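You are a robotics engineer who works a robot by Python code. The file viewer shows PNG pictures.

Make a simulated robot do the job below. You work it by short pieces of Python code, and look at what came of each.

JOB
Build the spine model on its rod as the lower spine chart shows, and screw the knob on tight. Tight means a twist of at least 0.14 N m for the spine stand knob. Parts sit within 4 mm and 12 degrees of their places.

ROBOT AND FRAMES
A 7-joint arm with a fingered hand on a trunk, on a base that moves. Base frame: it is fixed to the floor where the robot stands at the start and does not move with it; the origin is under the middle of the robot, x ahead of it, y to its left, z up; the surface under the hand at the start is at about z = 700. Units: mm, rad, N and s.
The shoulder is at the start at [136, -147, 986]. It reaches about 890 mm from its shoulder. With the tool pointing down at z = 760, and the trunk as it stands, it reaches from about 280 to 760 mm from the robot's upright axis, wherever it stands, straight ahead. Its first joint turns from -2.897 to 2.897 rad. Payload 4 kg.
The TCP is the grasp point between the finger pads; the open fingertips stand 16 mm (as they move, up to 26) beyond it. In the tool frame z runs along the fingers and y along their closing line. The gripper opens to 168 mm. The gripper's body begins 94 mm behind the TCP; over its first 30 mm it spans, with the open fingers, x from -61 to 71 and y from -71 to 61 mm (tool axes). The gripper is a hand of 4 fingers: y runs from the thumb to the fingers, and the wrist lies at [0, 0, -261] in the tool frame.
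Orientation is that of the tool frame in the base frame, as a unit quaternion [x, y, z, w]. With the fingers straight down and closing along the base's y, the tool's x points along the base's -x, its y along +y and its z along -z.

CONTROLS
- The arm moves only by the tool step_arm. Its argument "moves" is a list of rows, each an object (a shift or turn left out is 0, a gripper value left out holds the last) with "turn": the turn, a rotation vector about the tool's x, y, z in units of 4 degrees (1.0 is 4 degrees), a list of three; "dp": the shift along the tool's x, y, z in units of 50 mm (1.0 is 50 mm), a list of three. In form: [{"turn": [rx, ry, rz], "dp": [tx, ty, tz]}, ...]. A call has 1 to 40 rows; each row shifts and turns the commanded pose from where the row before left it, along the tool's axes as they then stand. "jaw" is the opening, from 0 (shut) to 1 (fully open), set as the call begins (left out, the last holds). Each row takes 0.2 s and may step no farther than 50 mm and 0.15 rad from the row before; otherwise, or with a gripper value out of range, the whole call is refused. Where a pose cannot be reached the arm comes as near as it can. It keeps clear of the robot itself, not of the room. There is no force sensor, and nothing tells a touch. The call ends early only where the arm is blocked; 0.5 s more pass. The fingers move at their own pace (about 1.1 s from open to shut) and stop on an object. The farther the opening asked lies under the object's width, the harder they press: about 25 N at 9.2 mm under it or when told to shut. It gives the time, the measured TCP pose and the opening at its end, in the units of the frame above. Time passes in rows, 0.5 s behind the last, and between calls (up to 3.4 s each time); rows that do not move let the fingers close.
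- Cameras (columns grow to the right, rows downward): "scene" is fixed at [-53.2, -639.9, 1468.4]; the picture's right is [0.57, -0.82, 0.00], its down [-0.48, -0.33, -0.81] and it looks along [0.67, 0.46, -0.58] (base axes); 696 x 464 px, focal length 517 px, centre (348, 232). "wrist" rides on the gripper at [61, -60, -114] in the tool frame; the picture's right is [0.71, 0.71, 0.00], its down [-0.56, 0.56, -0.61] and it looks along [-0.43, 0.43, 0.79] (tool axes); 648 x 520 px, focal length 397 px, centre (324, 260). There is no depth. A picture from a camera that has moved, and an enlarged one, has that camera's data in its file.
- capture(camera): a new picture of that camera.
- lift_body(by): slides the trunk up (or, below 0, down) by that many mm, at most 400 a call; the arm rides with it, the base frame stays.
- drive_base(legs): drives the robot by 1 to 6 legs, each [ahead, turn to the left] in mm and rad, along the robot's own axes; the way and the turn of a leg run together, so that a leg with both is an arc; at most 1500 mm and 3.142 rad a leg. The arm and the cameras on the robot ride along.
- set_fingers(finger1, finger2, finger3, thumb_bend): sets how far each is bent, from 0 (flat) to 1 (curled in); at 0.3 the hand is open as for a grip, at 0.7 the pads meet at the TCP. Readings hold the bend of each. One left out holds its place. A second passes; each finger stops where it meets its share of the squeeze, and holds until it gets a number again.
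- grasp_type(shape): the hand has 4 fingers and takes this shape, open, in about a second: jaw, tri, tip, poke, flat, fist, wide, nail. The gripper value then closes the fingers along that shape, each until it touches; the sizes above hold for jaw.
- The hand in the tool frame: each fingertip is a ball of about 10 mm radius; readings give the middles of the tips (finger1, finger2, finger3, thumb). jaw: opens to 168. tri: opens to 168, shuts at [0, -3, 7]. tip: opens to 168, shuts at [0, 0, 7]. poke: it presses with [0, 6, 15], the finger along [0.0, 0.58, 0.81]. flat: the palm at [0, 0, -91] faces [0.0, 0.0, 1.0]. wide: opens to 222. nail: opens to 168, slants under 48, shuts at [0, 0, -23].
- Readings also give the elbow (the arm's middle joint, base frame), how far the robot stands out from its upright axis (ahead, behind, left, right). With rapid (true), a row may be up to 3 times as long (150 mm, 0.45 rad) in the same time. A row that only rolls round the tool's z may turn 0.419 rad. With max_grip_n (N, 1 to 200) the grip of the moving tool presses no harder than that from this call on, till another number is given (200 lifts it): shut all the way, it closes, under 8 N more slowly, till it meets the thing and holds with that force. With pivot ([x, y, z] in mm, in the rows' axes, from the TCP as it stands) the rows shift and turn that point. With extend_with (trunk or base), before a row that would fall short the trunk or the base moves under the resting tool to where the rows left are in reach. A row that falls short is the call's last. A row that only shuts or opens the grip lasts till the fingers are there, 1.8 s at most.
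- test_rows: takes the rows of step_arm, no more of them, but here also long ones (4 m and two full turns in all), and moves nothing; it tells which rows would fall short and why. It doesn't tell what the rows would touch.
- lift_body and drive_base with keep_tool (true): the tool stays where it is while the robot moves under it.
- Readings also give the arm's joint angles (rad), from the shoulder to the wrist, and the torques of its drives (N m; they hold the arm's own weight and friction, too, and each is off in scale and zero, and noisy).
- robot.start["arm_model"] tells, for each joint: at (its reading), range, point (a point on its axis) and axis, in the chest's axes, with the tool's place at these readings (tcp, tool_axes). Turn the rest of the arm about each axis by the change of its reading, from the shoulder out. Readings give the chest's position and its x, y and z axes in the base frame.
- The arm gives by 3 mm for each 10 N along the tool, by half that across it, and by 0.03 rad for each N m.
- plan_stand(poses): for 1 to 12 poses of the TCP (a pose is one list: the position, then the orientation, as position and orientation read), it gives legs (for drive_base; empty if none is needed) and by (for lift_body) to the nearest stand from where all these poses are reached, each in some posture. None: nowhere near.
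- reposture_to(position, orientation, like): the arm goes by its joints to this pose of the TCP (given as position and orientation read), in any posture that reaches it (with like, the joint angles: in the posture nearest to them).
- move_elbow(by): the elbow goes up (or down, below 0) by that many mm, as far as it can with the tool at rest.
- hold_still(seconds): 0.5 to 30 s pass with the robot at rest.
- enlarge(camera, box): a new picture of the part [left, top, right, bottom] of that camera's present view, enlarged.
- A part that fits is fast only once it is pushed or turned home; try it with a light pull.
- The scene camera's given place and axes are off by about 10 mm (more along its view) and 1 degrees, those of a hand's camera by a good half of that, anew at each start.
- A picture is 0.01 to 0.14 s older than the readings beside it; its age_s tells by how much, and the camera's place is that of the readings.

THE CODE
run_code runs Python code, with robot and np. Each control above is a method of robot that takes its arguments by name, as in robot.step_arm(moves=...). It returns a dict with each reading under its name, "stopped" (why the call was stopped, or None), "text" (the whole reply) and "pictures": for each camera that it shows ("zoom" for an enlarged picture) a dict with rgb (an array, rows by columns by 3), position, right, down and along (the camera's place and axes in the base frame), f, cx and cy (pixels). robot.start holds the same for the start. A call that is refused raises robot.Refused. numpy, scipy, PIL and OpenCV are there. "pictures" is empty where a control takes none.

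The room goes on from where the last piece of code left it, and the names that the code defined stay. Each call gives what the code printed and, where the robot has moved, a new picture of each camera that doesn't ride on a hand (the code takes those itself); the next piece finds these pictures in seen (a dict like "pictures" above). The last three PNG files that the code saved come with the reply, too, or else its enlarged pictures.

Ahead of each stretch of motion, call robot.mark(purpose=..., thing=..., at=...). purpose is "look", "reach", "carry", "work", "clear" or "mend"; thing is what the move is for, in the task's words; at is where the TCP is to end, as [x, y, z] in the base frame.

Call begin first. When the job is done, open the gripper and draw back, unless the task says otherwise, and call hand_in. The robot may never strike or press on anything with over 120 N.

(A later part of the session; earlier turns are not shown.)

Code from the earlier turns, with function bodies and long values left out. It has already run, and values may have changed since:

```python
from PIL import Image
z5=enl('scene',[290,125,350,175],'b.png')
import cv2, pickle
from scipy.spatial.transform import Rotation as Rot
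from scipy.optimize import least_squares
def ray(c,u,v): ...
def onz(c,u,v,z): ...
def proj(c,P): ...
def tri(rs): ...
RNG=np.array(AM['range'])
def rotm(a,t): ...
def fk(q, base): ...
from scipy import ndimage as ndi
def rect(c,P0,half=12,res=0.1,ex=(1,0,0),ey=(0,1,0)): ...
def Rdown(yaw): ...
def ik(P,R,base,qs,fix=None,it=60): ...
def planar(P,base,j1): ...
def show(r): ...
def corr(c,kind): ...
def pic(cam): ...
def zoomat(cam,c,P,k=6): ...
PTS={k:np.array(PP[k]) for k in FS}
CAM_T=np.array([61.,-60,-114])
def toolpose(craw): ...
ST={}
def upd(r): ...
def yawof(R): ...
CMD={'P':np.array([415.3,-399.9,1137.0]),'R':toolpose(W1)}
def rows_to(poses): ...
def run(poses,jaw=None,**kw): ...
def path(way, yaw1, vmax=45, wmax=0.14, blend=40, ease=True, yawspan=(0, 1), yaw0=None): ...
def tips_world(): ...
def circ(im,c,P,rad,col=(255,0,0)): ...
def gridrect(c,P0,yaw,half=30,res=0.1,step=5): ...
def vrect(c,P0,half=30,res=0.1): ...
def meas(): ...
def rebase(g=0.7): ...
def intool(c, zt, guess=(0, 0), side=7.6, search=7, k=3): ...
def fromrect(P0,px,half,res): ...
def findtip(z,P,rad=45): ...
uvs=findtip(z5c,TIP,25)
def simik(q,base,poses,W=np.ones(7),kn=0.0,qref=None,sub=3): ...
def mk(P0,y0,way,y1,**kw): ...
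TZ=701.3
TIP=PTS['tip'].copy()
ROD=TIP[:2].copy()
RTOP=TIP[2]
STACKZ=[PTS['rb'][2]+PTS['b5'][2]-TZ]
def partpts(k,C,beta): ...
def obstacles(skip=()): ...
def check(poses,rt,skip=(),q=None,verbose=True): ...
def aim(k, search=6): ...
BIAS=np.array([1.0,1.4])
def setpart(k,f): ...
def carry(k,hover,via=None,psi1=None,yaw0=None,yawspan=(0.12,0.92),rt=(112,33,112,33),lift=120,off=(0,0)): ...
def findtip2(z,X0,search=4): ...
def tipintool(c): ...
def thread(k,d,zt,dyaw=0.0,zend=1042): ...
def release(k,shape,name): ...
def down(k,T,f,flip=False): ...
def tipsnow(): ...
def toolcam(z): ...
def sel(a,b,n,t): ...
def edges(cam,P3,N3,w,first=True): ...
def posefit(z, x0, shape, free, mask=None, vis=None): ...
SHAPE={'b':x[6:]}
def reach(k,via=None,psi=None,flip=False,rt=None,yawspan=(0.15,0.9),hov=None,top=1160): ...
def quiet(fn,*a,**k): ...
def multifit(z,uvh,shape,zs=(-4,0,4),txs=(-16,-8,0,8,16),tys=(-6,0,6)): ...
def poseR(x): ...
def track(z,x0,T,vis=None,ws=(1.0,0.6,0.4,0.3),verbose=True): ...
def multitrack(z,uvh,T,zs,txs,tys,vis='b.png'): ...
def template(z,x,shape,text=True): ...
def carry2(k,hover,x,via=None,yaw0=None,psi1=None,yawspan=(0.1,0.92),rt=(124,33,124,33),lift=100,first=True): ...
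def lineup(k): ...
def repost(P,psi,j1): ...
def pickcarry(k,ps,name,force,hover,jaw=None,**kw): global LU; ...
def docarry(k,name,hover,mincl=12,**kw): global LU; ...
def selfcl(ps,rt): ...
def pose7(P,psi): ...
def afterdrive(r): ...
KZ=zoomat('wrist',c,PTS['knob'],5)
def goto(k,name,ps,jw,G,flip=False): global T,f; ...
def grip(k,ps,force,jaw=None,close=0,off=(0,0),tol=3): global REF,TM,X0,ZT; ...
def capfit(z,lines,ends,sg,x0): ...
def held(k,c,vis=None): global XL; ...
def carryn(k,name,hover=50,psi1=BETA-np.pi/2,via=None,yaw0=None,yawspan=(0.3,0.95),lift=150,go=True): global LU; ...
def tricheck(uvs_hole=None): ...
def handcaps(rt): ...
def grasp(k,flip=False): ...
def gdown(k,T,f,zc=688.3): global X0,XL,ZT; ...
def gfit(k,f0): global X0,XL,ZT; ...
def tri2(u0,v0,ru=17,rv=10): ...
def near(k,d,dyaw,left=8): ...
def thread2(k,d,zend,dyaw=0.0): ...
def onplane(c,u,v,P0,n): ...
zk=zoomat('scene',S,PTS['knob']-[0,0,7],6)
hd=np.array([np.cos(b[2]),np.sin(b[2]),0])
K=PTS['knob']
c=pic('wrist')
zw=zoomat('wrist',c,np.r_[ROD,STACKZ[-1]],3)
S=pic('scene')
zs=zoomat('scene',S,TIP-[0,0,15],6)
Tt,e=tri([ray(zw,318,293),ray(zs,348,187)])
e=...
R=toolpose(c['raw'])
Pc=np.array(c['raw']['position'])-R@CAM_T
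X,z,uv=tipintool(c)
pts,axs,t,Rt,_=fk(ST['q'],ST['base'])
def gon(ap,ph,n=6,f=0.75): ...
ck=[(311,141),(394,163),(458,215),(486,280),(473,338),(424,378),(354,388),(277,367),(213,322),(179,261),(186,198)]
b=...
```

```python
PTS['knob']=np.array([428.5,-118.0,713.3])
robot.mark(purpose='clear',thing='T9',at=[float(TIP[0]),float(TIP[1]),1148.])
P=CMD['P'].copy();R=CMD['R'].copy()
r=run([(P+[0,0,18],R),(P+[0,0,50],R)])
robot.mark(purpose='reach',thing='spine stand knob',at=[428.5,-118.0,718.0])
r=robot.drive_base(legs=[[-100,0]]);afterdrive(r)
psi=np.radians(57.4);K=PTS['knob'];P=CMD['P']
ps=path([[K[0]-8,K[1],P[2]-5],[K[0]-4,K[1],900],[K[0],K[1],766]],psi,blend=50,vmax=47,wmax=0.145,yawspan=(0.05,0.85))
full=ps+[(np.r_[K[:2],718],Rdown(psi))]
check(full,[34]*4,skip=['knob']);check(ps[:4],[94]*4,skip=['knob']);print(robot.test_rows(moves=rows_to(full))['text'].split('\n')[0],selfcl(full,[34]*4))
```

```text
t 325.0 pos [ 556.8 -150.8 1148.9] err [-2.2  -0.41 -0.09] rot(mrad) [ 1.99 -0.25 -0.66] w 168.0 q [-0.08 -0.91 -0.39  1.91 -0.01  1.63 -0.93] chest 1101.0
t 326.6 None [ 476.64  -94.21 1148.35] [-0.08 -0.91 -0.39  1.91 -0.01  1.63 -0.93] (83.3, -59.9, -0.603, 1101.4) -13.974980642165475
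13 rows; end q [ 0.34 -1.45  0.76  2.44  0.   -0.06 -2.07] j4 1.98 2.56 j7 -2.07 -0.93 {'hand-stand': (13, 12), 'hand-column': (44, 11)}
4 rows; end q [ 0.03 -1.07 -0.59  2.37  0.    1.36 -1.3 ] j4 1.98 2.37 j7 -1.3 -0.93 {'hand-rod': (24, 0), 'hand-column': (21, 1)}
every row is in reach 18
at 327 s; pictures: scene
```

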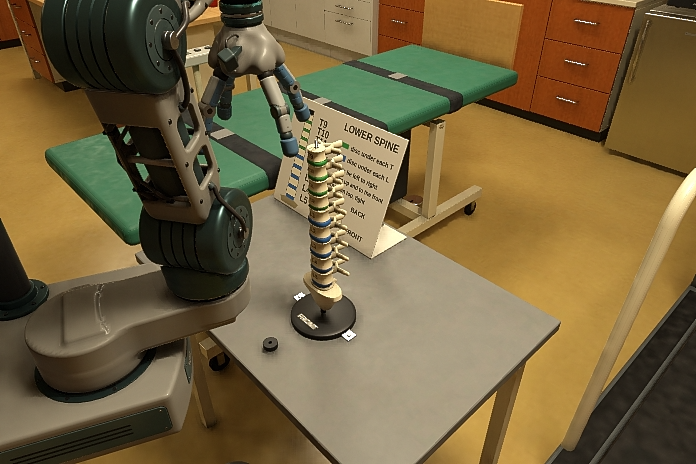

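```python
r=run(ps,jaw=46/168);print(r['fingertips'])
def knobfit(c,x0,free=(0,1,5),ap=None,vis='c.png',k=3,ws=(1.5,0.8,0.45)):
    # top face of the knob in the tool frame: x,y,z,tiltx,tilty,phase,apothem,hole radius
    R=toolpose(c['raw']);Pc=np.array(c['raw']['position'])-R@CAM_T;x=np.r_[x0[:6],KSH].astype(float);free=list(free)
    z=zoomat('wrist',c,Pc+R@x[:3],k);cam=toolcam(z);a=np.linspace(0,2*np.pi,36,endpoint=False);Hn=np.c_[np.cos(a),np.sin(a)]
    def model(x):
        P,N=gon(x[6],0);P=np.vstack([P,Hn*x[7]]);N=np.vstack([N,-Hn]);Rk=poseR(x)
        return x[:3]+P@Rk[:,:2].T,N@Rk[:,:2].T,Rk
    for w in ws:
        P,N,Rk=model(x);off,col=edges(cam,P,N,w);ok=~np.isnan(off)
        ch=col/(col.sum(1,keepdims=True)+1e-6);ref=np.median(ch[72:],0);ok&=np.linalg.norm(ch-ref,axis=1)<0.05
        D=(P+N*np.nan_to_num(off)[:,None])-cam['position']
        def f(v):
            y=x.copy();y[free]=v;P,N,Rk=model(y);n=Rk[:,2]
            E=cam['position']+D*(((y[:3]-cam['position'])@n)/(D@n))[:,None]
            return np.r_[((E-P)*N).sum(1)[ok],0.3*y[3:5]]
        r=least_squares(f,x[free],loss='cauchy',f_scale=0.08,x_scale='jac');x[free]=r.x
    res=r.fun[:-2];inl=abs(res)<0.2
    im=np.ascontiguousarray((np.clip((z['rgb']/255.)**0.7,0,1)*255).astype(np.uint8));P,N,Rk=model(x)
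    for p,good in zip(proj(cam,P[ok]),inl): cv2.circle(im,(int(p[0]),int(p[1])),1,(255,0,0) if good else (255,255,0),-1)
    if vis: Image.fromarray(im).save(vis)
    print('knob',x[:3],'tilt/phase deg',np.degrees(x[3:6]),'shape',x[6:],'n',inl.sum(),'/',len(ok),'rms',np.sqrt(np.mean(res[inl]**2)).round(3))
    return x,z
KSH=np.array([14.3,3.9])
c=pic('wrist');Pm,Rm=meas();g=Rm.T@(PTS['knob']-Pm);print(g)
Image.fromarray(c['rgb']).save('a.png');z=zoomat('wrist',c,PTS['knob'],3);Image.fromarray(z['rgb']).save('b.png')
```

```text
t 329.6 pos [ 426.8 -118.4  766.7] err [-1.7 -0.4  0.7] rot(mrad) [-3.68  2.55  4.22] w 44.9 q [ 0.41 -1.52  0.54  2.48  0.    0.13 -2.06] chest 1100.1
[[32.6, 0.1, 7.3], [0.7, 31.6, 7.0], [-32.2, -0.5, 7.2], [0.4, -32.8, 7.7]]
[-1.25 -1.21 52.14]
at 330 s; pictures: scene, a.png, b.png
```

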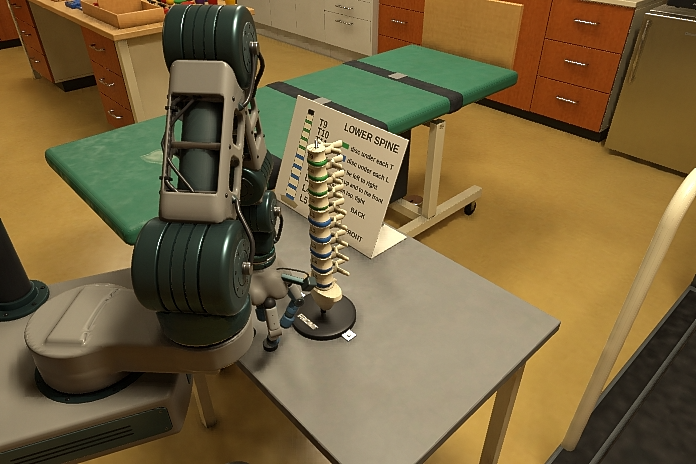

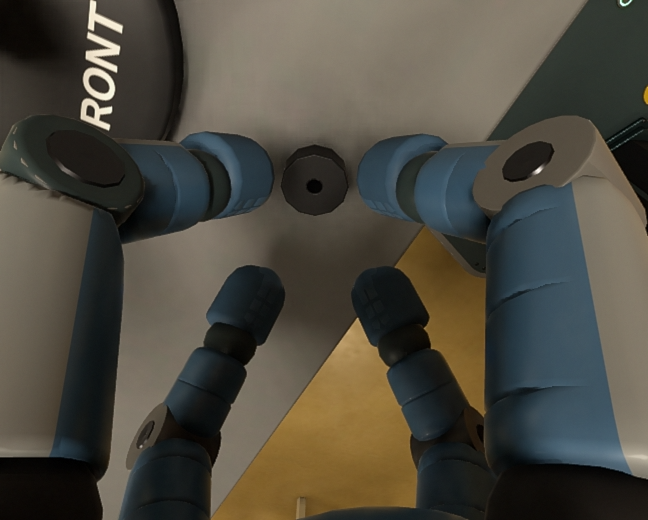

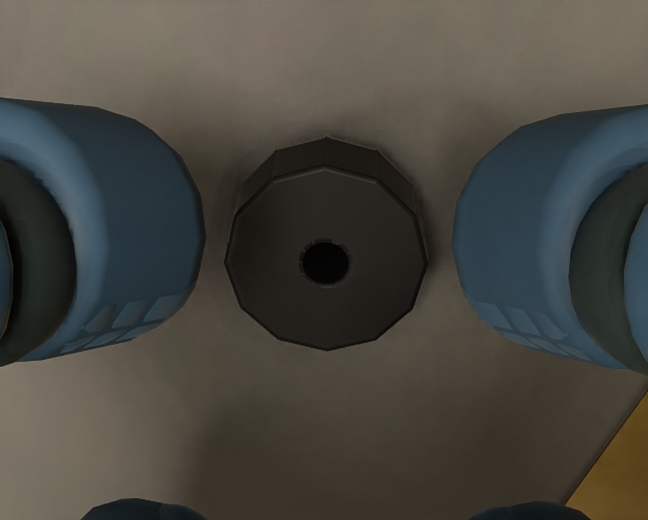

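```python
R=toolpose(c['raw']);Pc=np.array(c['raw']['position'])-R@CAM_T;zt=Pm[2]-713.3
cam=toolcam(z);h0=onz(cam,325.5,262,zt);print(h0)
xk,zz=knobfit(c,[*h0,0,0,0],free=(0,1,5,6,7))
```

```text
[-1.91 -0.28 52.15]
knob [-2.04 -0.12 52.15] tilt/phase deg [0.   0.   0.11] shape [14.23  4.  ] n 69 / 108 rms 0.032
at 330 s; pictures: c.png
```

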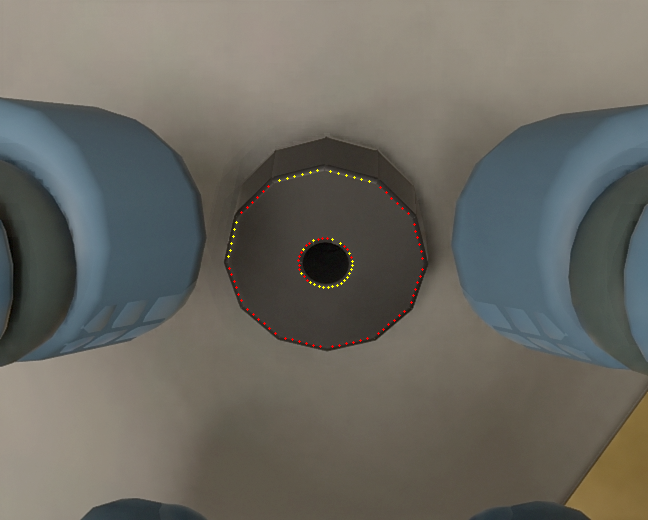

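```python
KSH=xk[6:].copy()
d=Rm@np.r_[xk[:2]-BIAS,0];P=CMD['P'].copy();R=CMD['R'].copy();T=np.r_[P[:2]+d[:2],717.6]
pd=[(np.r_[T[:2]*0.75+P[:2]*0.25,750],R),(np.r_[T[:2],732],R),(np.r_[T[:2],722],R),(T,R)]
r=run(pd);print(r['fingertips'],r['joint torques'])
c=pic('wrist');Pm,Rm=meas();Image.fromarray(c['rgb']).save('a.png')
xk,zz=knobfit(c,[*BIAS,Pm[2]-713.3,0,0,0],free=(0,1,2,5),ws=(2.2,1.2,0.7,0.45))
```

```text
t 330.6 pos [ 431.9 -115.   719. ] err [0.49 1.25 1.4 ] rot(mrad) [-3.68  2.55  4.22] w 45.0 q [ 0.41 -1.53  0.75  2.39  0.    0.   -2.06] chest 1098.8
[[32.6, 0.1, 7.3], [0.7, 31.6, 7.0], [-32.2, -0.5, 7.2], [0.4, -32.8, 7.7]] [0.31, 0.14, -10.53, -1.02, 0.09, -0.13, 0.0]
knob [2.02 2.61 4.05] tilt/phase deg [0.   0.   0.03] shape [14.23  4.  ] n 94 / 108 rms 0.087
at 331 s; pictures: scene, a.png, c.png
```

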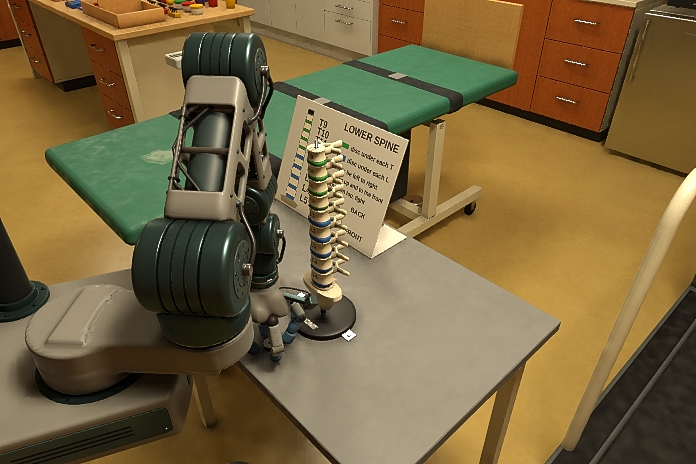

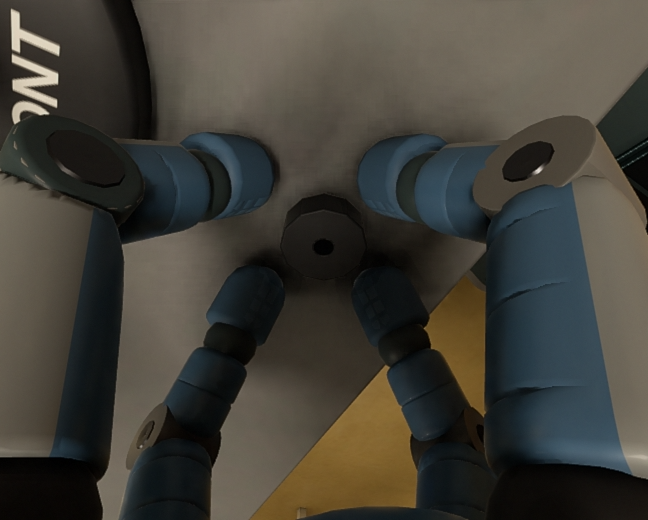

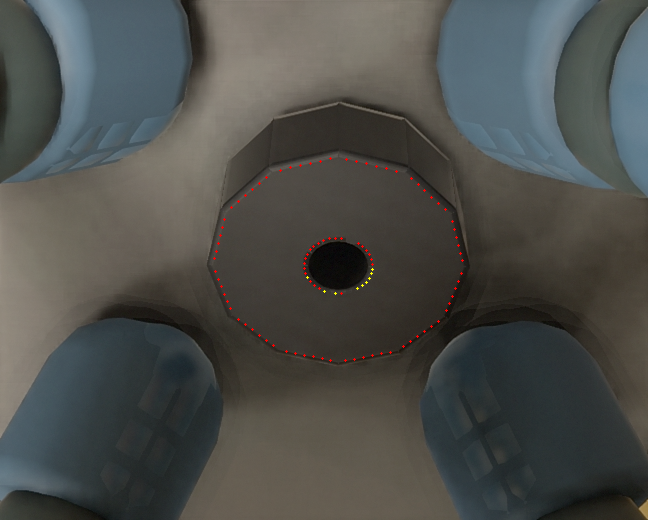

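```python
d=Rm@np.r_[xk[:2]-BIAS,0]
r=run([(CMD['P']+np.r_[d[:2]*0.9,-0.3],CMD['R'])]*2,jaw=0,max_grip_n=15);r=robot.hold_still(seconds=0.5) if False else r
print(r['fingertips'],r['joint torques'],r['text'][:900])
c=pic('wrist');Image.fromarray(c['rgb']).save('a.png')
xk,zz=knobfit(c,[*BIAS,xk[2],0,0,0],free=(0,1,2,3,4,5),ws=(1.8,1.0,0.7,0.45))
```

```text
t 331.6 pos [ 429.  -115.9  718.9] err [-1.    0.54  1.6 ] rot(mrad) [-1.75 -0.96  4.22] w 21.3 q [ 0.41 -1.53  0.75  2.4   0.    0.   -2.06] chest 1098.8
[[24.4, -0.3, 8.7], [0.1, 24.5, 7.5], [-21.2, -0.5, 7.3], [0.5, -21.9, 7.6]] [-0.39, -0.17, -9.23, -0.06, -0.29, 0.22, 0.02] time: 331.6
position: [429.0, -115.9, 718.9]
orientation: [-0.482, 0.876, -0.001, 0.0]
grip_width: 21.3
shape: jaw
bend: [0.63, 0.63, 0.64, 0.65]
fingertips: [[24.4, -0.3, 8.7], [0.1, 24.5, 7.5], [-21.2, -0.5, 7.3], [0.5, -21.9, 7.6]]
joint angles: [0.412, -1.531, 0.749, 2.395, 0.003, 0.0, -2.061]
joint torques: [-0.39, -0.17, -9.23, -0.06, -0.29, 0.22, 0.02]
elbow: [398.5, -135.4, 1266.8]
joints allow a turn about the tool's z of: [5.061, -0.873]
trunk travel left (down, up): [-584.0, 6.0]
robot x, y, heading: [83.4, -59.9, -0.605]
stands out: [404.0, 264.0, 267.0, 267.0]
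chest position: [83.6, -57.1, 1098.8]
chest axes: [[0.8216, -0.5701, 0.0], [0.5701, 0.8216, 0.0], [0.0, 0.0, 1.0]]
knob [0.49 3.19 4.99] tilt/phase deg [ 0.38 -0.5   0.29] shape [14.23  4.  ] n 93 / 108 rms 0.078
at 332 s; pictures: scene, a.png, c.png
```

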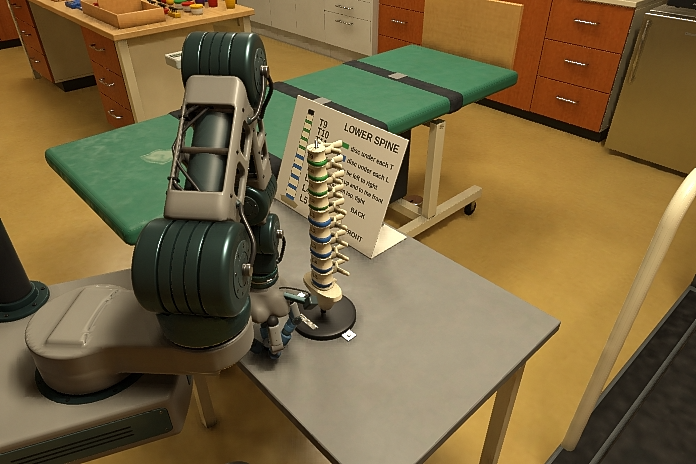

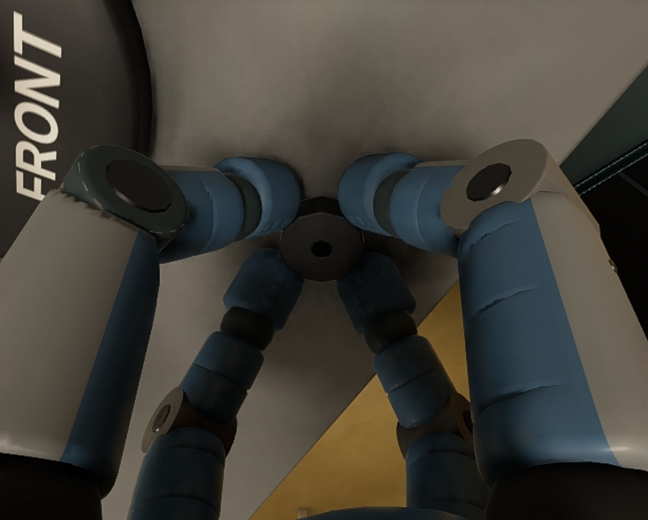

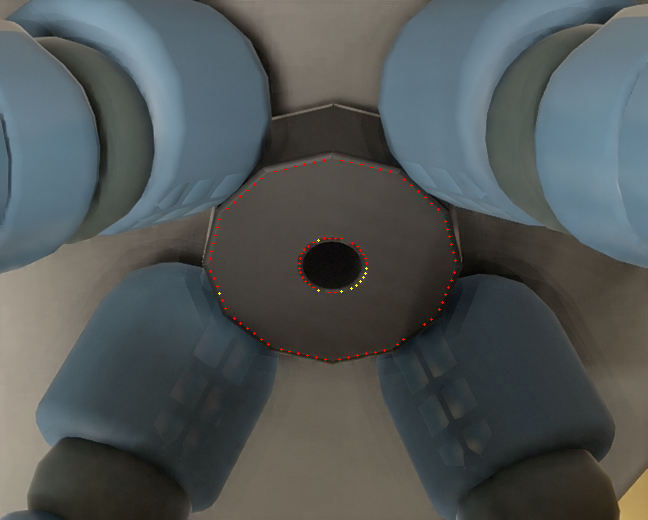

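```python
P=CMD['P'].copy();R0=CMD['R'].copy()
def kcarry(psi):
    sv=dict(CMD);ps=[(P+[0,0,7],R0)];CMD['P']=ps[0][0];off=(Rdown(psi)@np.r_[0.6,1.2,0])[:2]
    ps+=path([P+[-4,0,150],[450,-122,RTOP+58],np.r_[ROD+[0.8,0]-off,RTOP+55]],psi,blend=70,yawspan=(0.45,0.98),vmax=47,wmax=0.145);CMD.update(sv);return ps
for psi in (100,110,115,120):
    ps=kcarry(np.radians(psi));qs,res=check(ps,[24]*4,skip=['knob']);print(psi,robot.test_rows(moves=rows_to(ps))['text'].split('\n')[0],selfcl(ps,[24]*4))
for dz in (0,-40,-80):
    b=list(ST['base']);b[3]+=dz
    for j1 in (0.4,0.1,-0.2):
        q,e=planar(np.r_[ROD,1116],b,j1);q,e=ik(np.r_[ROD,1116],Rdown(np.radians(110)),b,q,fix=0);print(dz,q.round(2))
try: print(robot.test_rows(moves=[{'turn':[0,0,5.9]}],pivot=[1,1,0])['text'][:200])
except Exception as e: print('ERR',e)
```

```text
14 rows; end q [ 0.6  -1.48  0.24  1.2  -0.06  1.7  -2.98] j4 1.2 2.51 j7 -2.98 -2.05 {'hand-rod': (34, 12), 'hand-stand': (20, 0), 'hand-column': (34, 8), 'reach-short': (-11, 13)}
100 every row is in reach 99
14 rows; end q [-0.36  0.28 -0.06  1.63 -1.47  1.67 -2.5 ] j4 1.52 2.51 j7 -2.96 -2.05 {'hand-rod': (35, 12), 'hand-stand': (20, 0), 'hand-column': (33, 8), 'reach-short': (-78, 13)}
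110 would fall short: row 13, 14 (row 13: joint 7 at its end (1 is at the shoulder); short by 17.0 mm and 0.052 rad; another posture of the arm reaches the last pose; with extend_with the robot looks for a place from which the rows are in reach) 99
15 rows; end q [-0.85  2.36  0.18  1.38 -1.47  1.87 -2.51] j4 1.06 2.51 j7 -2.99 -2.05 {'hand-rod': (36, 13), 'hand-stand': (20, 0), 'hand-column': (34, 8), 'reach-short': (-448, 14)}
115 would fall short: row 14, 15 (row 14: joint 7 at its end (1 is at the shoulder); short by 34.0 mm and 0.122 rad; another posture of the arm reaches the last pose; with extend_with the robot looks for a place from which the rows are in reach) 99
15 rows; end q [ 0.53 -1.34  0.01  1.54 -0.45  1.59 -3.  ] j4 1.54 2.51 j7 -3.0 -2.05 {'hand-rod': (36, 13), 'hand-stand': (20, 0), 'hand-column': (34, 8), 'reach-short': (-57, 14)}
120 would fall short: row 13, 14, 15 (row 13: joint 7 at its end (1 is at the shoulder); short by 8.0 mm and 0.035 rad; another posture of the arm reaches the last pose; with extend_with the robot looks for a place from which the rows are in reach) 99
0 [ 0.4  -1.25  0.09  1.54 -0.01  1.51 -3.  ]
0 [ 0.1  -0.87 -0.08  1.73 -0.01  1.49 -3.  ]
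0 [-0.2  -0.44 -0.2   1.84 -0.01  1.49 -3.  ]
-40 [ 0.4  -1.25  0.11  1.37 -0.01  1.66 -3.  ]
-40 [ 0.1  -0.87 -0.06  1.57 -0.02  1.63 -3.  ]
-40 [-0.2  -0.43 -0.18  1.69 -0.03  1.63 -3.  ]
-80 [ 0.4  -1.25  0.16  1.16 -0.    1.82 -3.  ]
-80 [ 0.1  -0.88 -0.02  1.38 -0.    1.78 -3.  ]
-80 [-0.2  -0.44 -0.14  1.51 -0.    1.77 -3.  ]
every row is in reach
fingertips at the last pose, as now bent (base frame): [[408.0, -130.0, 709.0], [415.0, -96.0, 709.0], [446.0, -104.0, 710.0], [441.0, -134.0, 709.0]]
at 332 s; pictures: scene
```

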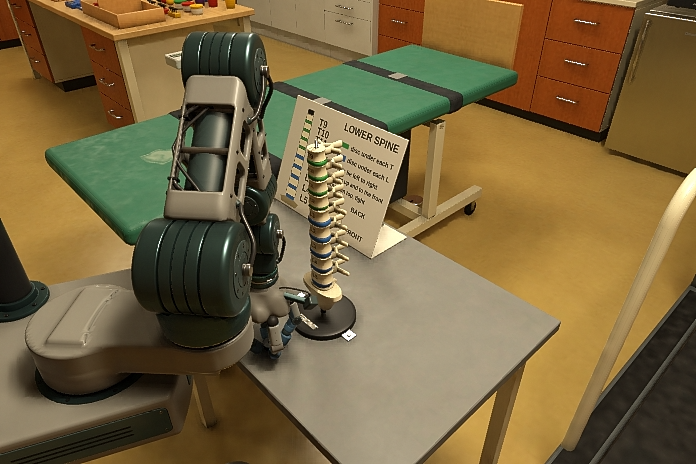

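```python
ps=kcarry(np.radians(90));qs,res=check(ps,[24]*4,skip=['knob']);t=robot.test_rows(moves=rows_to(ps))['text'].split('\n')[0];print(t)
if t.startswith('every'):
    robot.mark(purpose='carry',thing='spine stand knob',at=[float(TIP[0]),float(TIP[1]),1122.])
    r=run(ps);print(r['fingertips'],r['joint torques'])
    c=pic('wrist');Image.fromarray(c['rgb']).save('a.png')
    xk,zz=knobfit(c,xk,free=(0,1,2,3,4,5),ws=(1.5,1.0,0.7,0.45))
    S=pic('scene');zs=zoomat('scene',S,TIP+[0,0,25],6);Image.fromarray(zs['rgb']).save('b.png')
```

```text
14 rows; end q [ 0.31 -1.14  0.07  1.39 -0.    1.68 -2.91] j4 1.39 2.51 j7 -2.91 -2.05 {'hand-rod': (34, 12), 'hand-stand': (20, 0), 'hand-column': (35, 8)}
every row is in reach
t 335.0 pos [ 560.4 -148.9 1165.6] err [0.7  0.59 0.34] rot(mrad) [0.   5.65 4.24] w 21.4 q [ 0.4  -1.24  0.13  1.32  0.    1.7  -2.91] chest 1099.7
[[22.8, -0.3, 7.3], [-0.2, 21.8, 6.6], [-18.2, -0.2, 5.8], [-0.3, -19.2, 6.8]] [0.21, 0.48, -9.9, -5.94, 0.06, -0.13, 0.0]
knob [1.89 2.76 3.22] tilt/phase deg [ 0.95 -1.88  0.06] shape [14.23  4.  ] n 56 / 108 rms 0.06
at 335 s; pictures: scene, a.png, c.png, b.png
```

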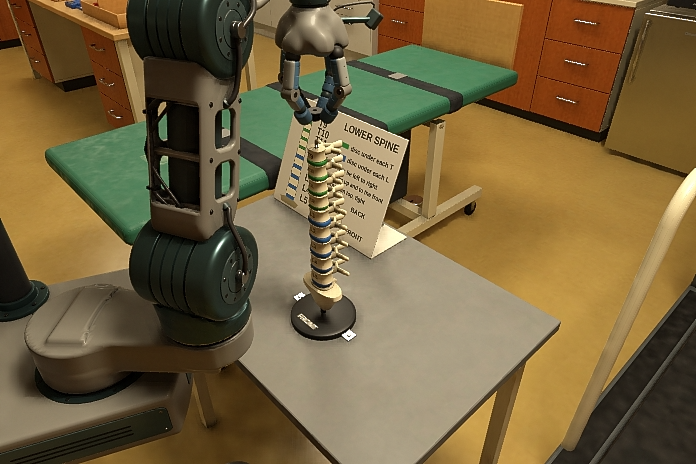

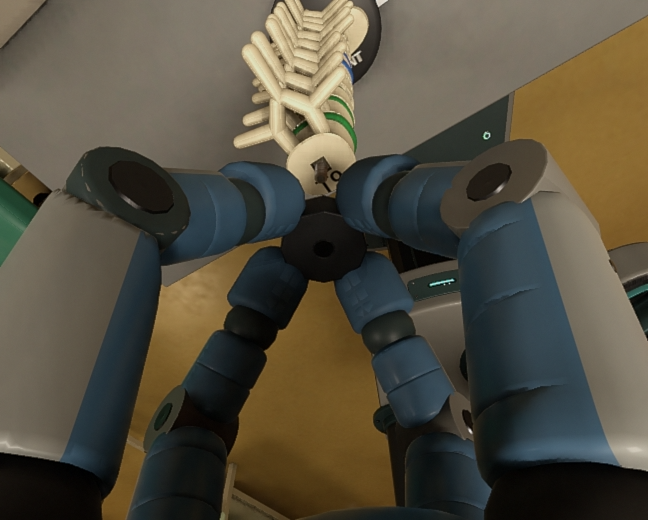

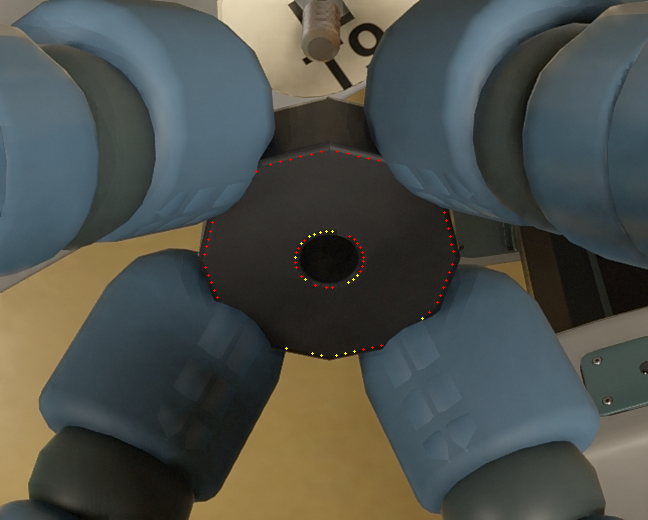

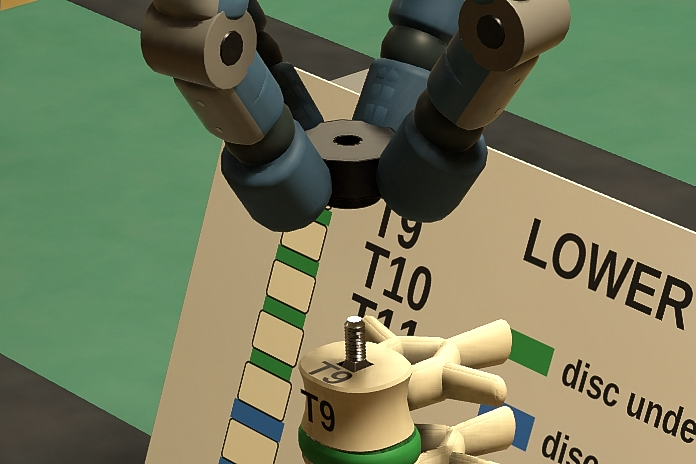

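```python
def darkblob(z,u0,v0,ru,rv,lo=15,hi=85):
    L=cv2.GaussianBlur(z['rgb'].astype(np.float32).mean(2),(0,0),0.8);Y,Xx=np.mgrid[:L.shape[0],:L.shape[1]];win=((Xx-u0)/ru)**2+((Y-v0)/rv)**2<1
    thr=(np.percentile(L[win],lo)+np.percentile(L[win],hi))/2;lab,n=ndi.label((L<thr)&win);m=ndi.binary_fill_holes(lab==lab[int(v0),int(u0)]);cy,cx=ndi.center_of_mass(m)
    im=(np.clip((z['rgb']/255.)**0.6,0,1)*255).astype(np.uint8);im[m&~ndi.binary_erosion(m)]=[255,0,0]
    h=int(max(ru,rv)*1.3);return (cx+.5,cy+.5),cv2.resize(im[int(v0)-h:int(v0)+h,int(u0)-h:int(u0)+h],(320,320),interpolation=cv2.INTER_NEAREST)
def kline(show=True):
    c=pic('wrist');R=toolpose(c['raw']);Pc=np.array(c['raw']['position'])-R@CAM_T;top=Pc+R@xk[:3]
    zw=zoomat('wrist',c,top,6);u,v=proj(zw,top);uw,i1=darkblob(zw,u,v,85,70)
    S=pic('scene');zs=zoomat('scene',S,TIP+[0,0,25],6);return c,zw,uw,i1,zs,R,Pc,top
c,zw,uw,i1,zs,R,Pc,top=kline();us,i2=darkblob(zs,348,140,22,10)
X,z,uv=tipintool(c);i3=np.array(Image.open('c.png').resize((320,320)))
Image.fromarray(np.hstack([i1,i2,i3])).save('a.png')
Hh,e=tri([ray(zs,*us),ray(zw,*uw)]);Tt,e2=tri([ray(z,*uv),ray(corr(z5,'scene'),*uvs)])
print(uw,us,'hole',Hh,np.round(e,2),'tip',Tt,np.round(e2,2),'tip-hole',Tt-Hh,'wrist only',X-top,'hole in tool',R.T@(Hh-(Tt-X)-Pc))
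print(proj(zs,TIP),proj(zs,Tt))
```

```text
tip score 6.6
(np.float64(321.88764352104977), np.float64(257.7547840349918)) (np.float64(347.6818181818182), np.float64(140.27489177489178)) hole [ 556.05 -152.11 1163.59] [0.36 0.36] tip [ 556.24 -149.9  1111.42] [1.25 1.25] tip-hole [  0.2    2.2  -52.18] wrist only [ -0.41   3.6  -52.21] hole in tool [0.49 3.36 3.26]
[354.29 319.09] [350.42 316.94]
at 335 s; pictures: c.png, a.png
```

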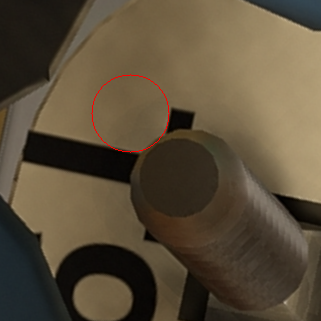

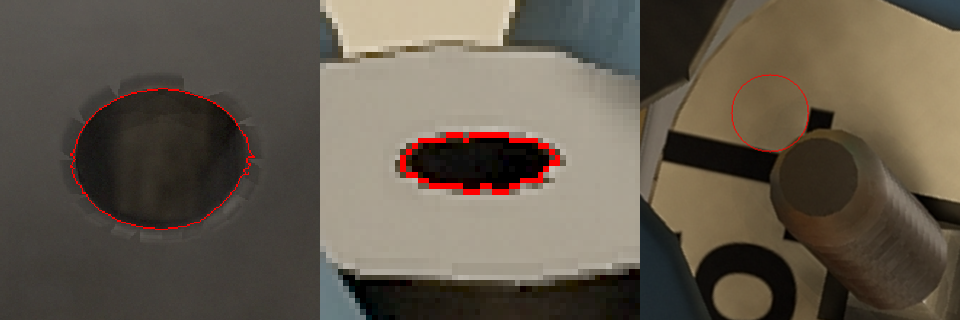

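```python
Pm,Rm=meas()
z=zoomat('wrist',c,TIP,6);X0_=TIP+Pc-Pm;im,g=rect(z,X0_,8,0.05);im=im[::-1].copy()
X=X0_+[0.95,-0.875,0];cv2.circle(im,(179,178),39,(255,0,0),1);Image.fromarray(cv2.resize(im,None,fx=2,fy=2)).save('a.png')
uv=proj(z,X)
Tt,e2=tri([ray(z,*uv),ray(corr(z5,'scene'),*uvs)])
print('hole',Hh,np.round(e,2),'tip',Tt,np.round(e2,2),'tip-hole',Tt-Hh,'wrist only',X-top)
# each camera's own sideways offset
for nm,cam,a,b in (('scene',zs,us,proj(zs,TIP)),('wrist',None,None,None)):
    if cam is not None: oh,dh=ray(cam,*a);ot,dt=ray(cam,*b)
    else: oh,dh=ray(zw,*uw);ot,dt=ray(z,*uv)
    n_=np.array([dh[1],-dh[0],0]);n_/=np.linalg.norm(n_);print(nm,n_,((ot+dt*((Tt-ot)@dt))-oh)@n_)
print('hole in tool',R.T@(Hh-Pc),'tip in tool',R.T@(Tt-Pc),'Pc',Pc,'Pm',Pm)
```

```text
hole [ 556.05 -152.11 1163.59] [0.36 0.36] tip [ 557.36 -151.01 1110.4 ] [0.53 0.53] tip-hole [  1.31   1.1  -53.2 ] wrist only [  2.04   0.38 -52.21]
scene [ 0.63 -0.78  0.  ] -0.25052025785597376
wrist [0.71 0.7  0.  ] 1.6598108876451445
hole in tool [2.12 2.31 2.17] tip in tool [ 0.91  0.66 55.36] Pc [ 558.36 -149.98 1165.74] Pm [ 559.38 -149.44 1165.67]
at 335 s; pictures: a.png
```

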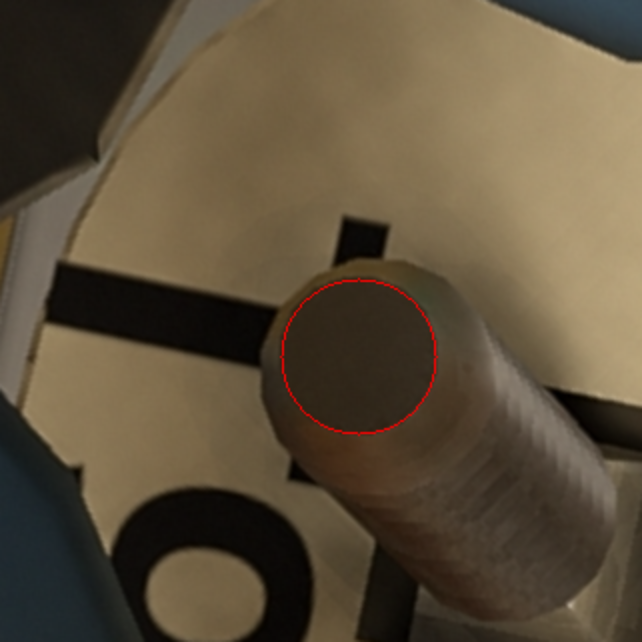

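```python
HK=R.T@(Hh-Pc);H0=Pm+Rm@HK;Pm0=Pm.copy()
P=CMD['P']+[1.15,1.15,0];Rk=CMD['R']
r=run([(P-[0,0,x],Rk) for x in (15,31,37.5)]);Pm,Rm=meas();print('hole moved',Pm+Rm@HK-H0,r['joint torques'])
c=pic('wrist');S=pic('scene');zs=zoomat('scene',S,TIP+[0,0,6],6);Image.fromarray(zs['rgb']).save('b.png')
R=toolpose(c['raw']);Pc=np.array(c['raw']['position'])-R@CAM_T;zw=zoomat('wrist',c,Pc+R@[1,2,12],3);Image.fromarray((np.clip((zw['rgb']/255.)**0.7,0,1)*255).astype(np.uint8)).save('a.png')
print(proj(zs,TIP),proj(zs,TIP+[0,0,15.7]))
```

```text
t 336.1 pos [ 560.3 -147.7 1127.7] err [-0.55  0.64 -0.06] rot(mrad) [-2.83  2.83  2.83] w 21.4 q [ 0.51 -1.36  0.18  1.39 -0.09  1.58 -2.81] chest 1101.3
hole moved [  0.8    1.25 -38.04] [-0.34, 0.84, -10.85, -6.25, 0.09, -0.14, -0.05]
[348.29 253.09] [346.09 200.98]
at 336 s; pictures: scene, b.png, a.png
```

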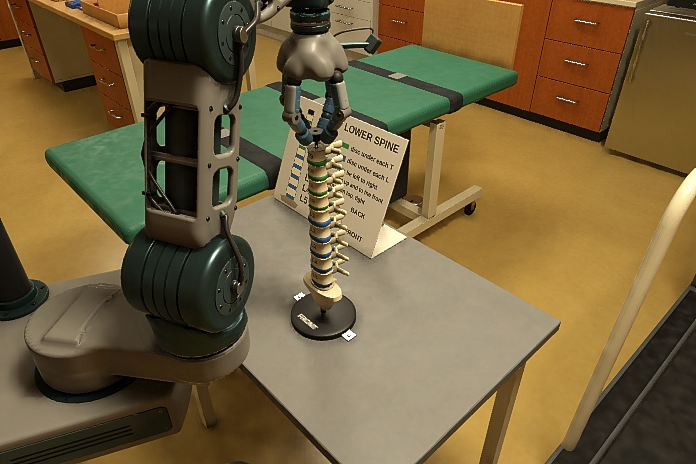

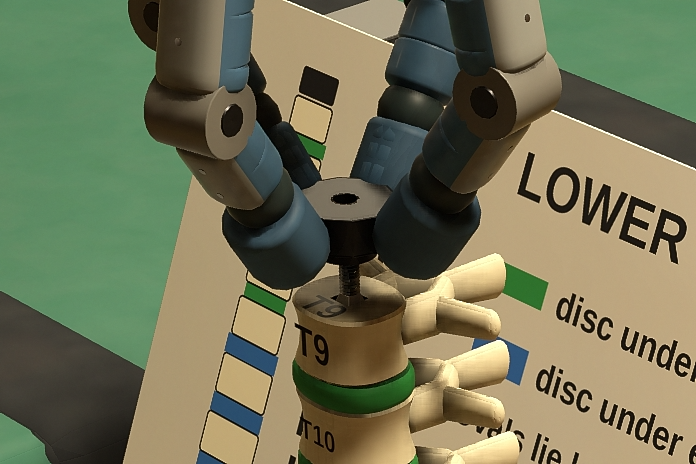

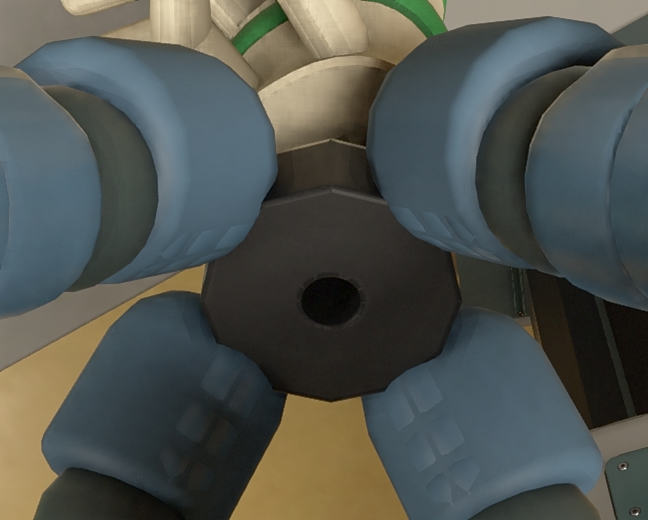

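```python
def klook(g=0.7):
    global zs,zw,c
    Pm,Rm=meas();c=pic('wrist');S=pic('scene');zs=zoomat('scene',S,TIP+[0,0,0],6);Image.fromarray(zs['rgb']).save('b.png')
    R=toolpose(c['raw']);Pc=np.array(c['raw']['position'])-R@CAM_T;zw=zoomat('wrist',c,Pc+R@[1,2,6],3.5);Image.fromarray((np.clip((zw['rgb']/255.)**g,0,1)*255).astype(np.uint8)).save('a.png')
    print('TCP',Pm,'cmd',CMD['P'],'scene px of tip',proj(zs,TIP),'px/mm',(proj(zs,TIP)-proj(zs,TIP+[0,0,1]))[1])
P=CMD['P'].copy();Rk=CMD['R']
r=run([(P-[0,0,x],Rk) for x in (2.5,4.5,6,7)]);print(r['joint torques'],r['fingertips']);klook()
xk,zz=knobfit(c,xk,free=(0,1,2,5),ws=(1.2,0.7,0.45))
```

```text
t 337.5 pos [ 560.8 -147.3 1120.6] err [-0.05  1.04 -0.16] rot(mrad) [-2.83  2.83  2.83] w 21.4 q [ 0.6  -1.42  0.25  1.32 -0.27  1.57 -2.67] chest 1101.4
[-0.88, 0.42, -11.55, -6.06, 0.04, -0.27, -0.04] [[22.8, -0.3, 7.3], [-0.2, 21.8, 6.6], [-18.2, -0.2, 5.8], [-0.3, -19.2, 6.8]]
TCP [ 560.8  -147.62 1120.67] cmd [ 560.85 -148.34 1120.76] scene px of tip [348.29 235.09] px/mm 3.2866040648054877
knob [1.66 2.77 3.31] tilt/phase deg [ 0.95 -1.88  0.3 ] shape [14.23  4.  ] n 57 / 108 rms 0.065
at 337 s; pictures: scene, b.png, a.png, c.png
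```

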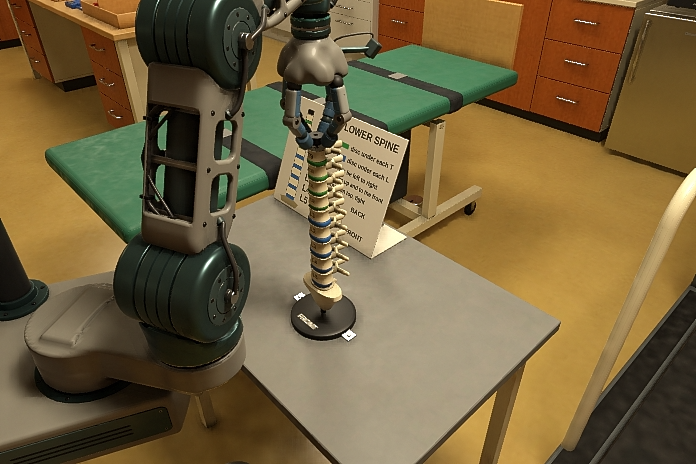

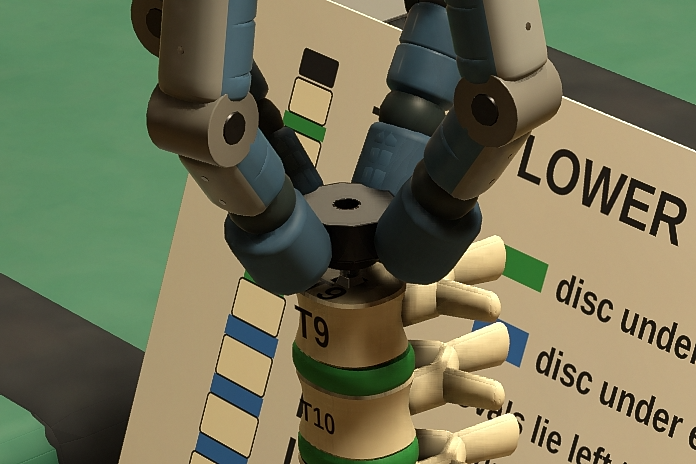

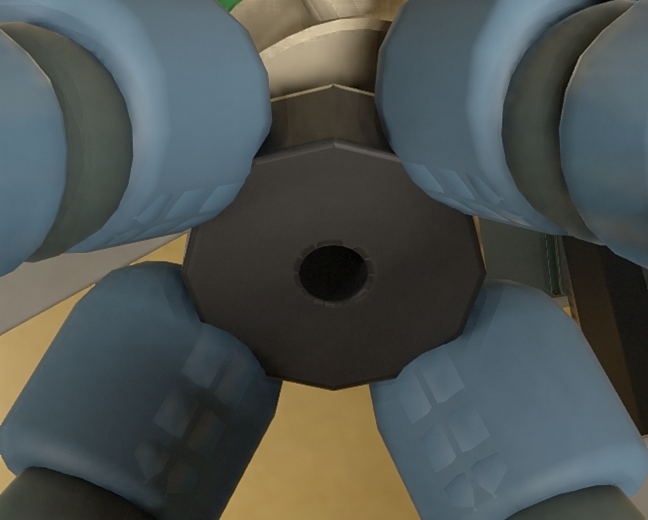

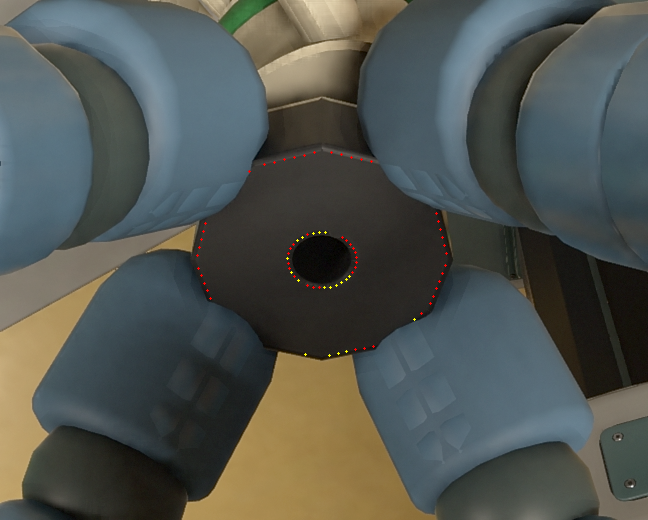

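```python
us0,_=darkblob(zs,347,204,22,10);print(us0)
P=CMD['P'].copy();Rk=CMD['R']
r=run([(P-[0,0.3,x],Rk) for x in (1.5,3)]);print(r['joint torques'],r['fingertips']);klook()
us1,_=darkblob(zs,347,210,22,11);print(us1,'knob went down',(us1[1]-us0[1])/3.29)
xk,zz=knobfit(c,xk,free=(0,1,2,5),ws=(1.2,0.7,0.45),vis=None)
```

```text
(np.float64(346.7260869565217), np.float64(204.0086956521739))
t 338.4 pos [ 560.4 -148.7 1118.5] err [-0.45 -0.06  0.74] rot(mrad) [-2.83  2.83  2.83] w 21.5 q [ 0.65 -1.47  0.28  1.29 -0.27  1.58 -2.65] chest 1101.4
[-1.18, -0.95, -11.33, -5.86, -0.25, -0.33, 0.0] [[22.8, -0.3, 7.3], [-0.2, 21.8, 6.6], [-18.2, -0.2, 5.8], [-0.3, -19.2, 6.8]]
TCP [ 560.47 -148.82 1118.23] cmd [ 560.85 -148.64 1117.76] scene px of tip [348.29 235.09] px/mm 3.2866040648054877
(np.float64(347.29653679653677), np.float64(211.97619047619048)) knob went down 2.4217309495491093
knob [1.49 2.93 3.37] tilt/phase deg [ 0.95 -1.88  0.62] shape [14.23  4.  ] n 50 / 108 rms 0.081
at 338 s; pictures: scene, b.png, a.png
```

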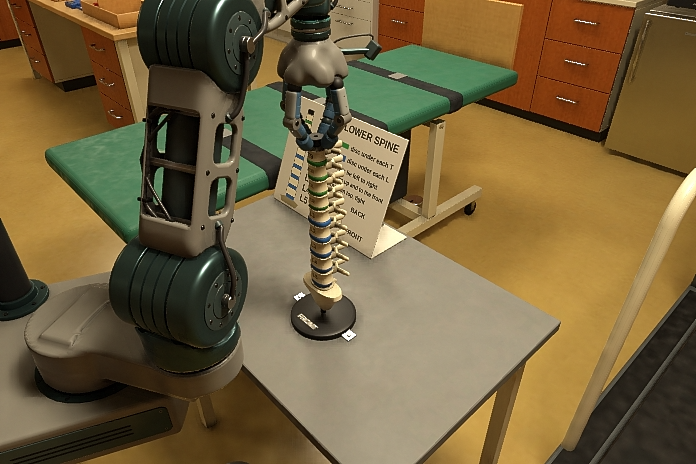

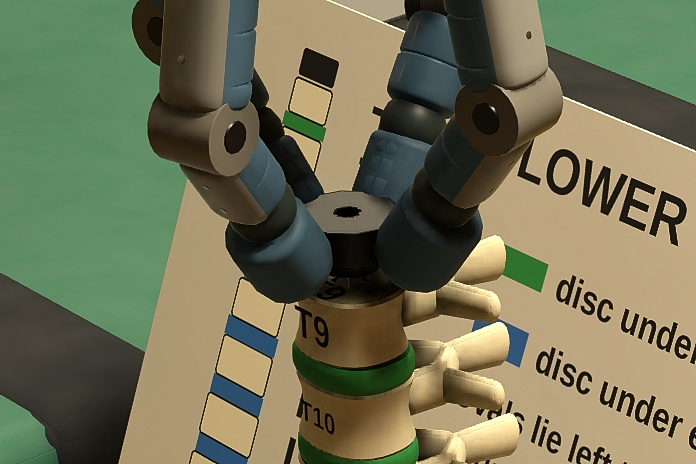

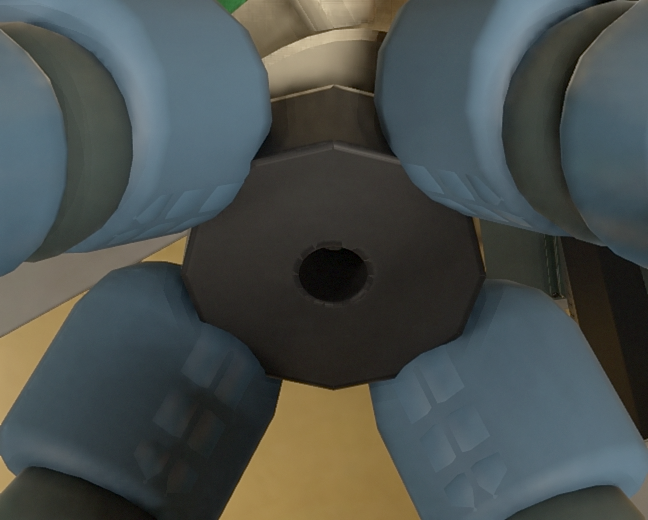

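```python
P=CMD['P'].copy();Rk=CMD['R']
r=run([(P+[-0.2,0.2,-x],Rk) for x in (1.3,2.5)]);print(r['joint torques'],r['fingertips']);klook()
us2,_=darkblob(zs,347,215,22,13);print(us2,'knob went down',(us2[1]-us1[1])/3.29)
xk,zz=knobfit(c,xk,free=(0,1,2,5),ws=(1.2,0.7,0.45),vis=None)
```

```text
t 339.4 pos [ 560.4 -148.7 1118.2] err [-0.25 -0.26  2.94] rot(mrad) [0.   0.   1.41] w 21.9 q [ 0.67 -1.49  0.29  1.27 -0.28  1.58 -2.65] chest 1101.4
[-1.73, -1.0, -10.02, -4.31, -0.24, -0.09, -0.01] [[22.8, -0.3, 7.3], [-0.2, 21.8, 6.6], [-18.2, -0.2, 5.8], [-0.3, -19.2, 6.8]]
TCP [ 560.59 -148.46 1117.9 ] cmd [ 560.65 -148.44 1115.26] scene px of tip [348.29 235.09] px/mm 3.2866040648054877
(np.float64(347.225321888412), np.float64(212.00643776824035)) knob went down 0.009193705790232348
knob [1.44 2.98 3.16] tilt/phase deg [ 0.95 -1.88  0.56] shape [14.23  4.  ] n 50 / 108 rms 0.077
at 339 s; pictures: scene, b.png, a.png
```

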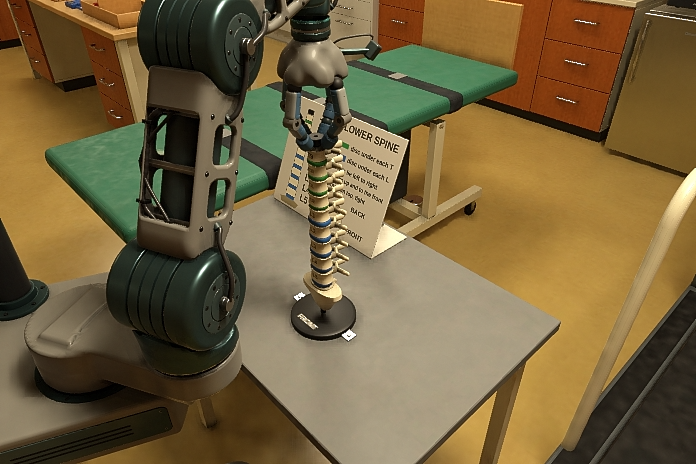

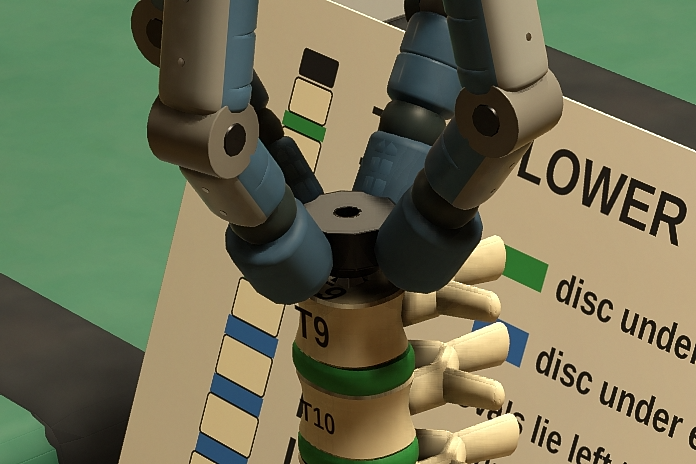

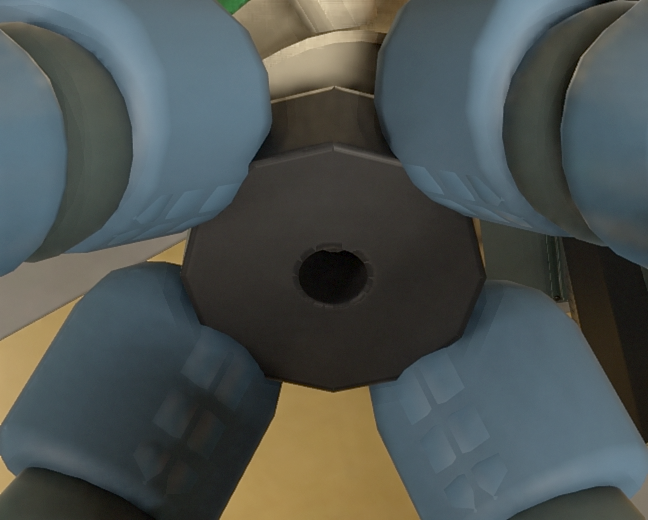

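```python
def roll(angs,pv=None,**kw):
    rows=[{'turn':[0,0,float(np.degrees(a)/4)]} for a in angs]
    if pv is not None: kw['pivot']=[float(pv[0]),float(pv[1]),0.0]
    r=robot.step_arm(moves=rows,**kw);upd(r);R0=CMD['R'];R1=R0@rotm([0,0,1],float(np.sum(angs)));p=np.r_[pv if pv is not None else (0,0),0]
    if r['stopped'] is None: CMD['P']=CMD['P']+R0@p-R1@p;CMD['R']=R1
    else: print('STOPPED',r['stopped'],r['text']);CMD['P'],CMD['R']=ST['P'].copy(),ST['R'].copy()
    er=Rot.from_matrix(ST['R']@CMD['R'].T).as_rotvec()
    print(f"t {r['time']} pos {ST['P']} err {ST['P']-CMD['P']} rot(mrad) {er*1000} w {r['grip_width']} q {ST['q']} tq {r['joint torques']}");return r
def prof(tot,mx=0.4):
    n=int(np.ceil(abs(tot)/mx+1));w=np.ones(n);w[0]=w[-1]=0.5;return list(w/w.sum()*tot)
robot.mark(purpose='work',thing='spine stand knob',at=[float(TIP[0]),float(TIP[1]),1112.])
a=prof(np.radians(300),0.33);PV=np.array([1.3,1.1])
print(robot.test_rows(moves=[{'turn':[0,0,float(np.degrees(x)/4)]} for x in a],pivot=[1.3,1.1,0])['text'].split('\n')[0])
try:
    r=roll(a,PV);klook();us3,_=darkblob(zs,347,215,22,13);print(us3,'knob went down',(us3[1]-us2[1])/3.29)
    xk,zz=knobfit(c,xk,free=(0,1,2,5),ws=(1.2,0.7,0.45),vis=None)
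except robot.Refused as e: print('refused',e)
```

```text
every row is in reach
t 343.3 pos [ 558.5 -149.  1116.5] err [-0.47 -0.86  1.24] rot(mrad) [-2.07 -7.73 -0.31] w 22.6 q [ 0.48 -1.54  0.3   1.26  1.18  1.57  1.36] tq [-0.93, -1.17, -8.37, -4.41, -0.18, 0.58, -0.01]
TCP [ 558.76 -148.54 1116.51] cmd [ 558.97 -148.14 1115.26] scene px of tip [348.29 235.09] px/mm 3.2866040648054877
(np.float64(353.8629191321499), np.float64(216.55719921104537)) knob went down 1.38321016498633
knob [0.99 3.12 2.05] tilt/phase deg [ 0.95 -1.88 -0.08] shape [14.23  4.  ] n 67 / 108 rms 0.1
at 343 s; pictures: scene, b.png, a.png
```

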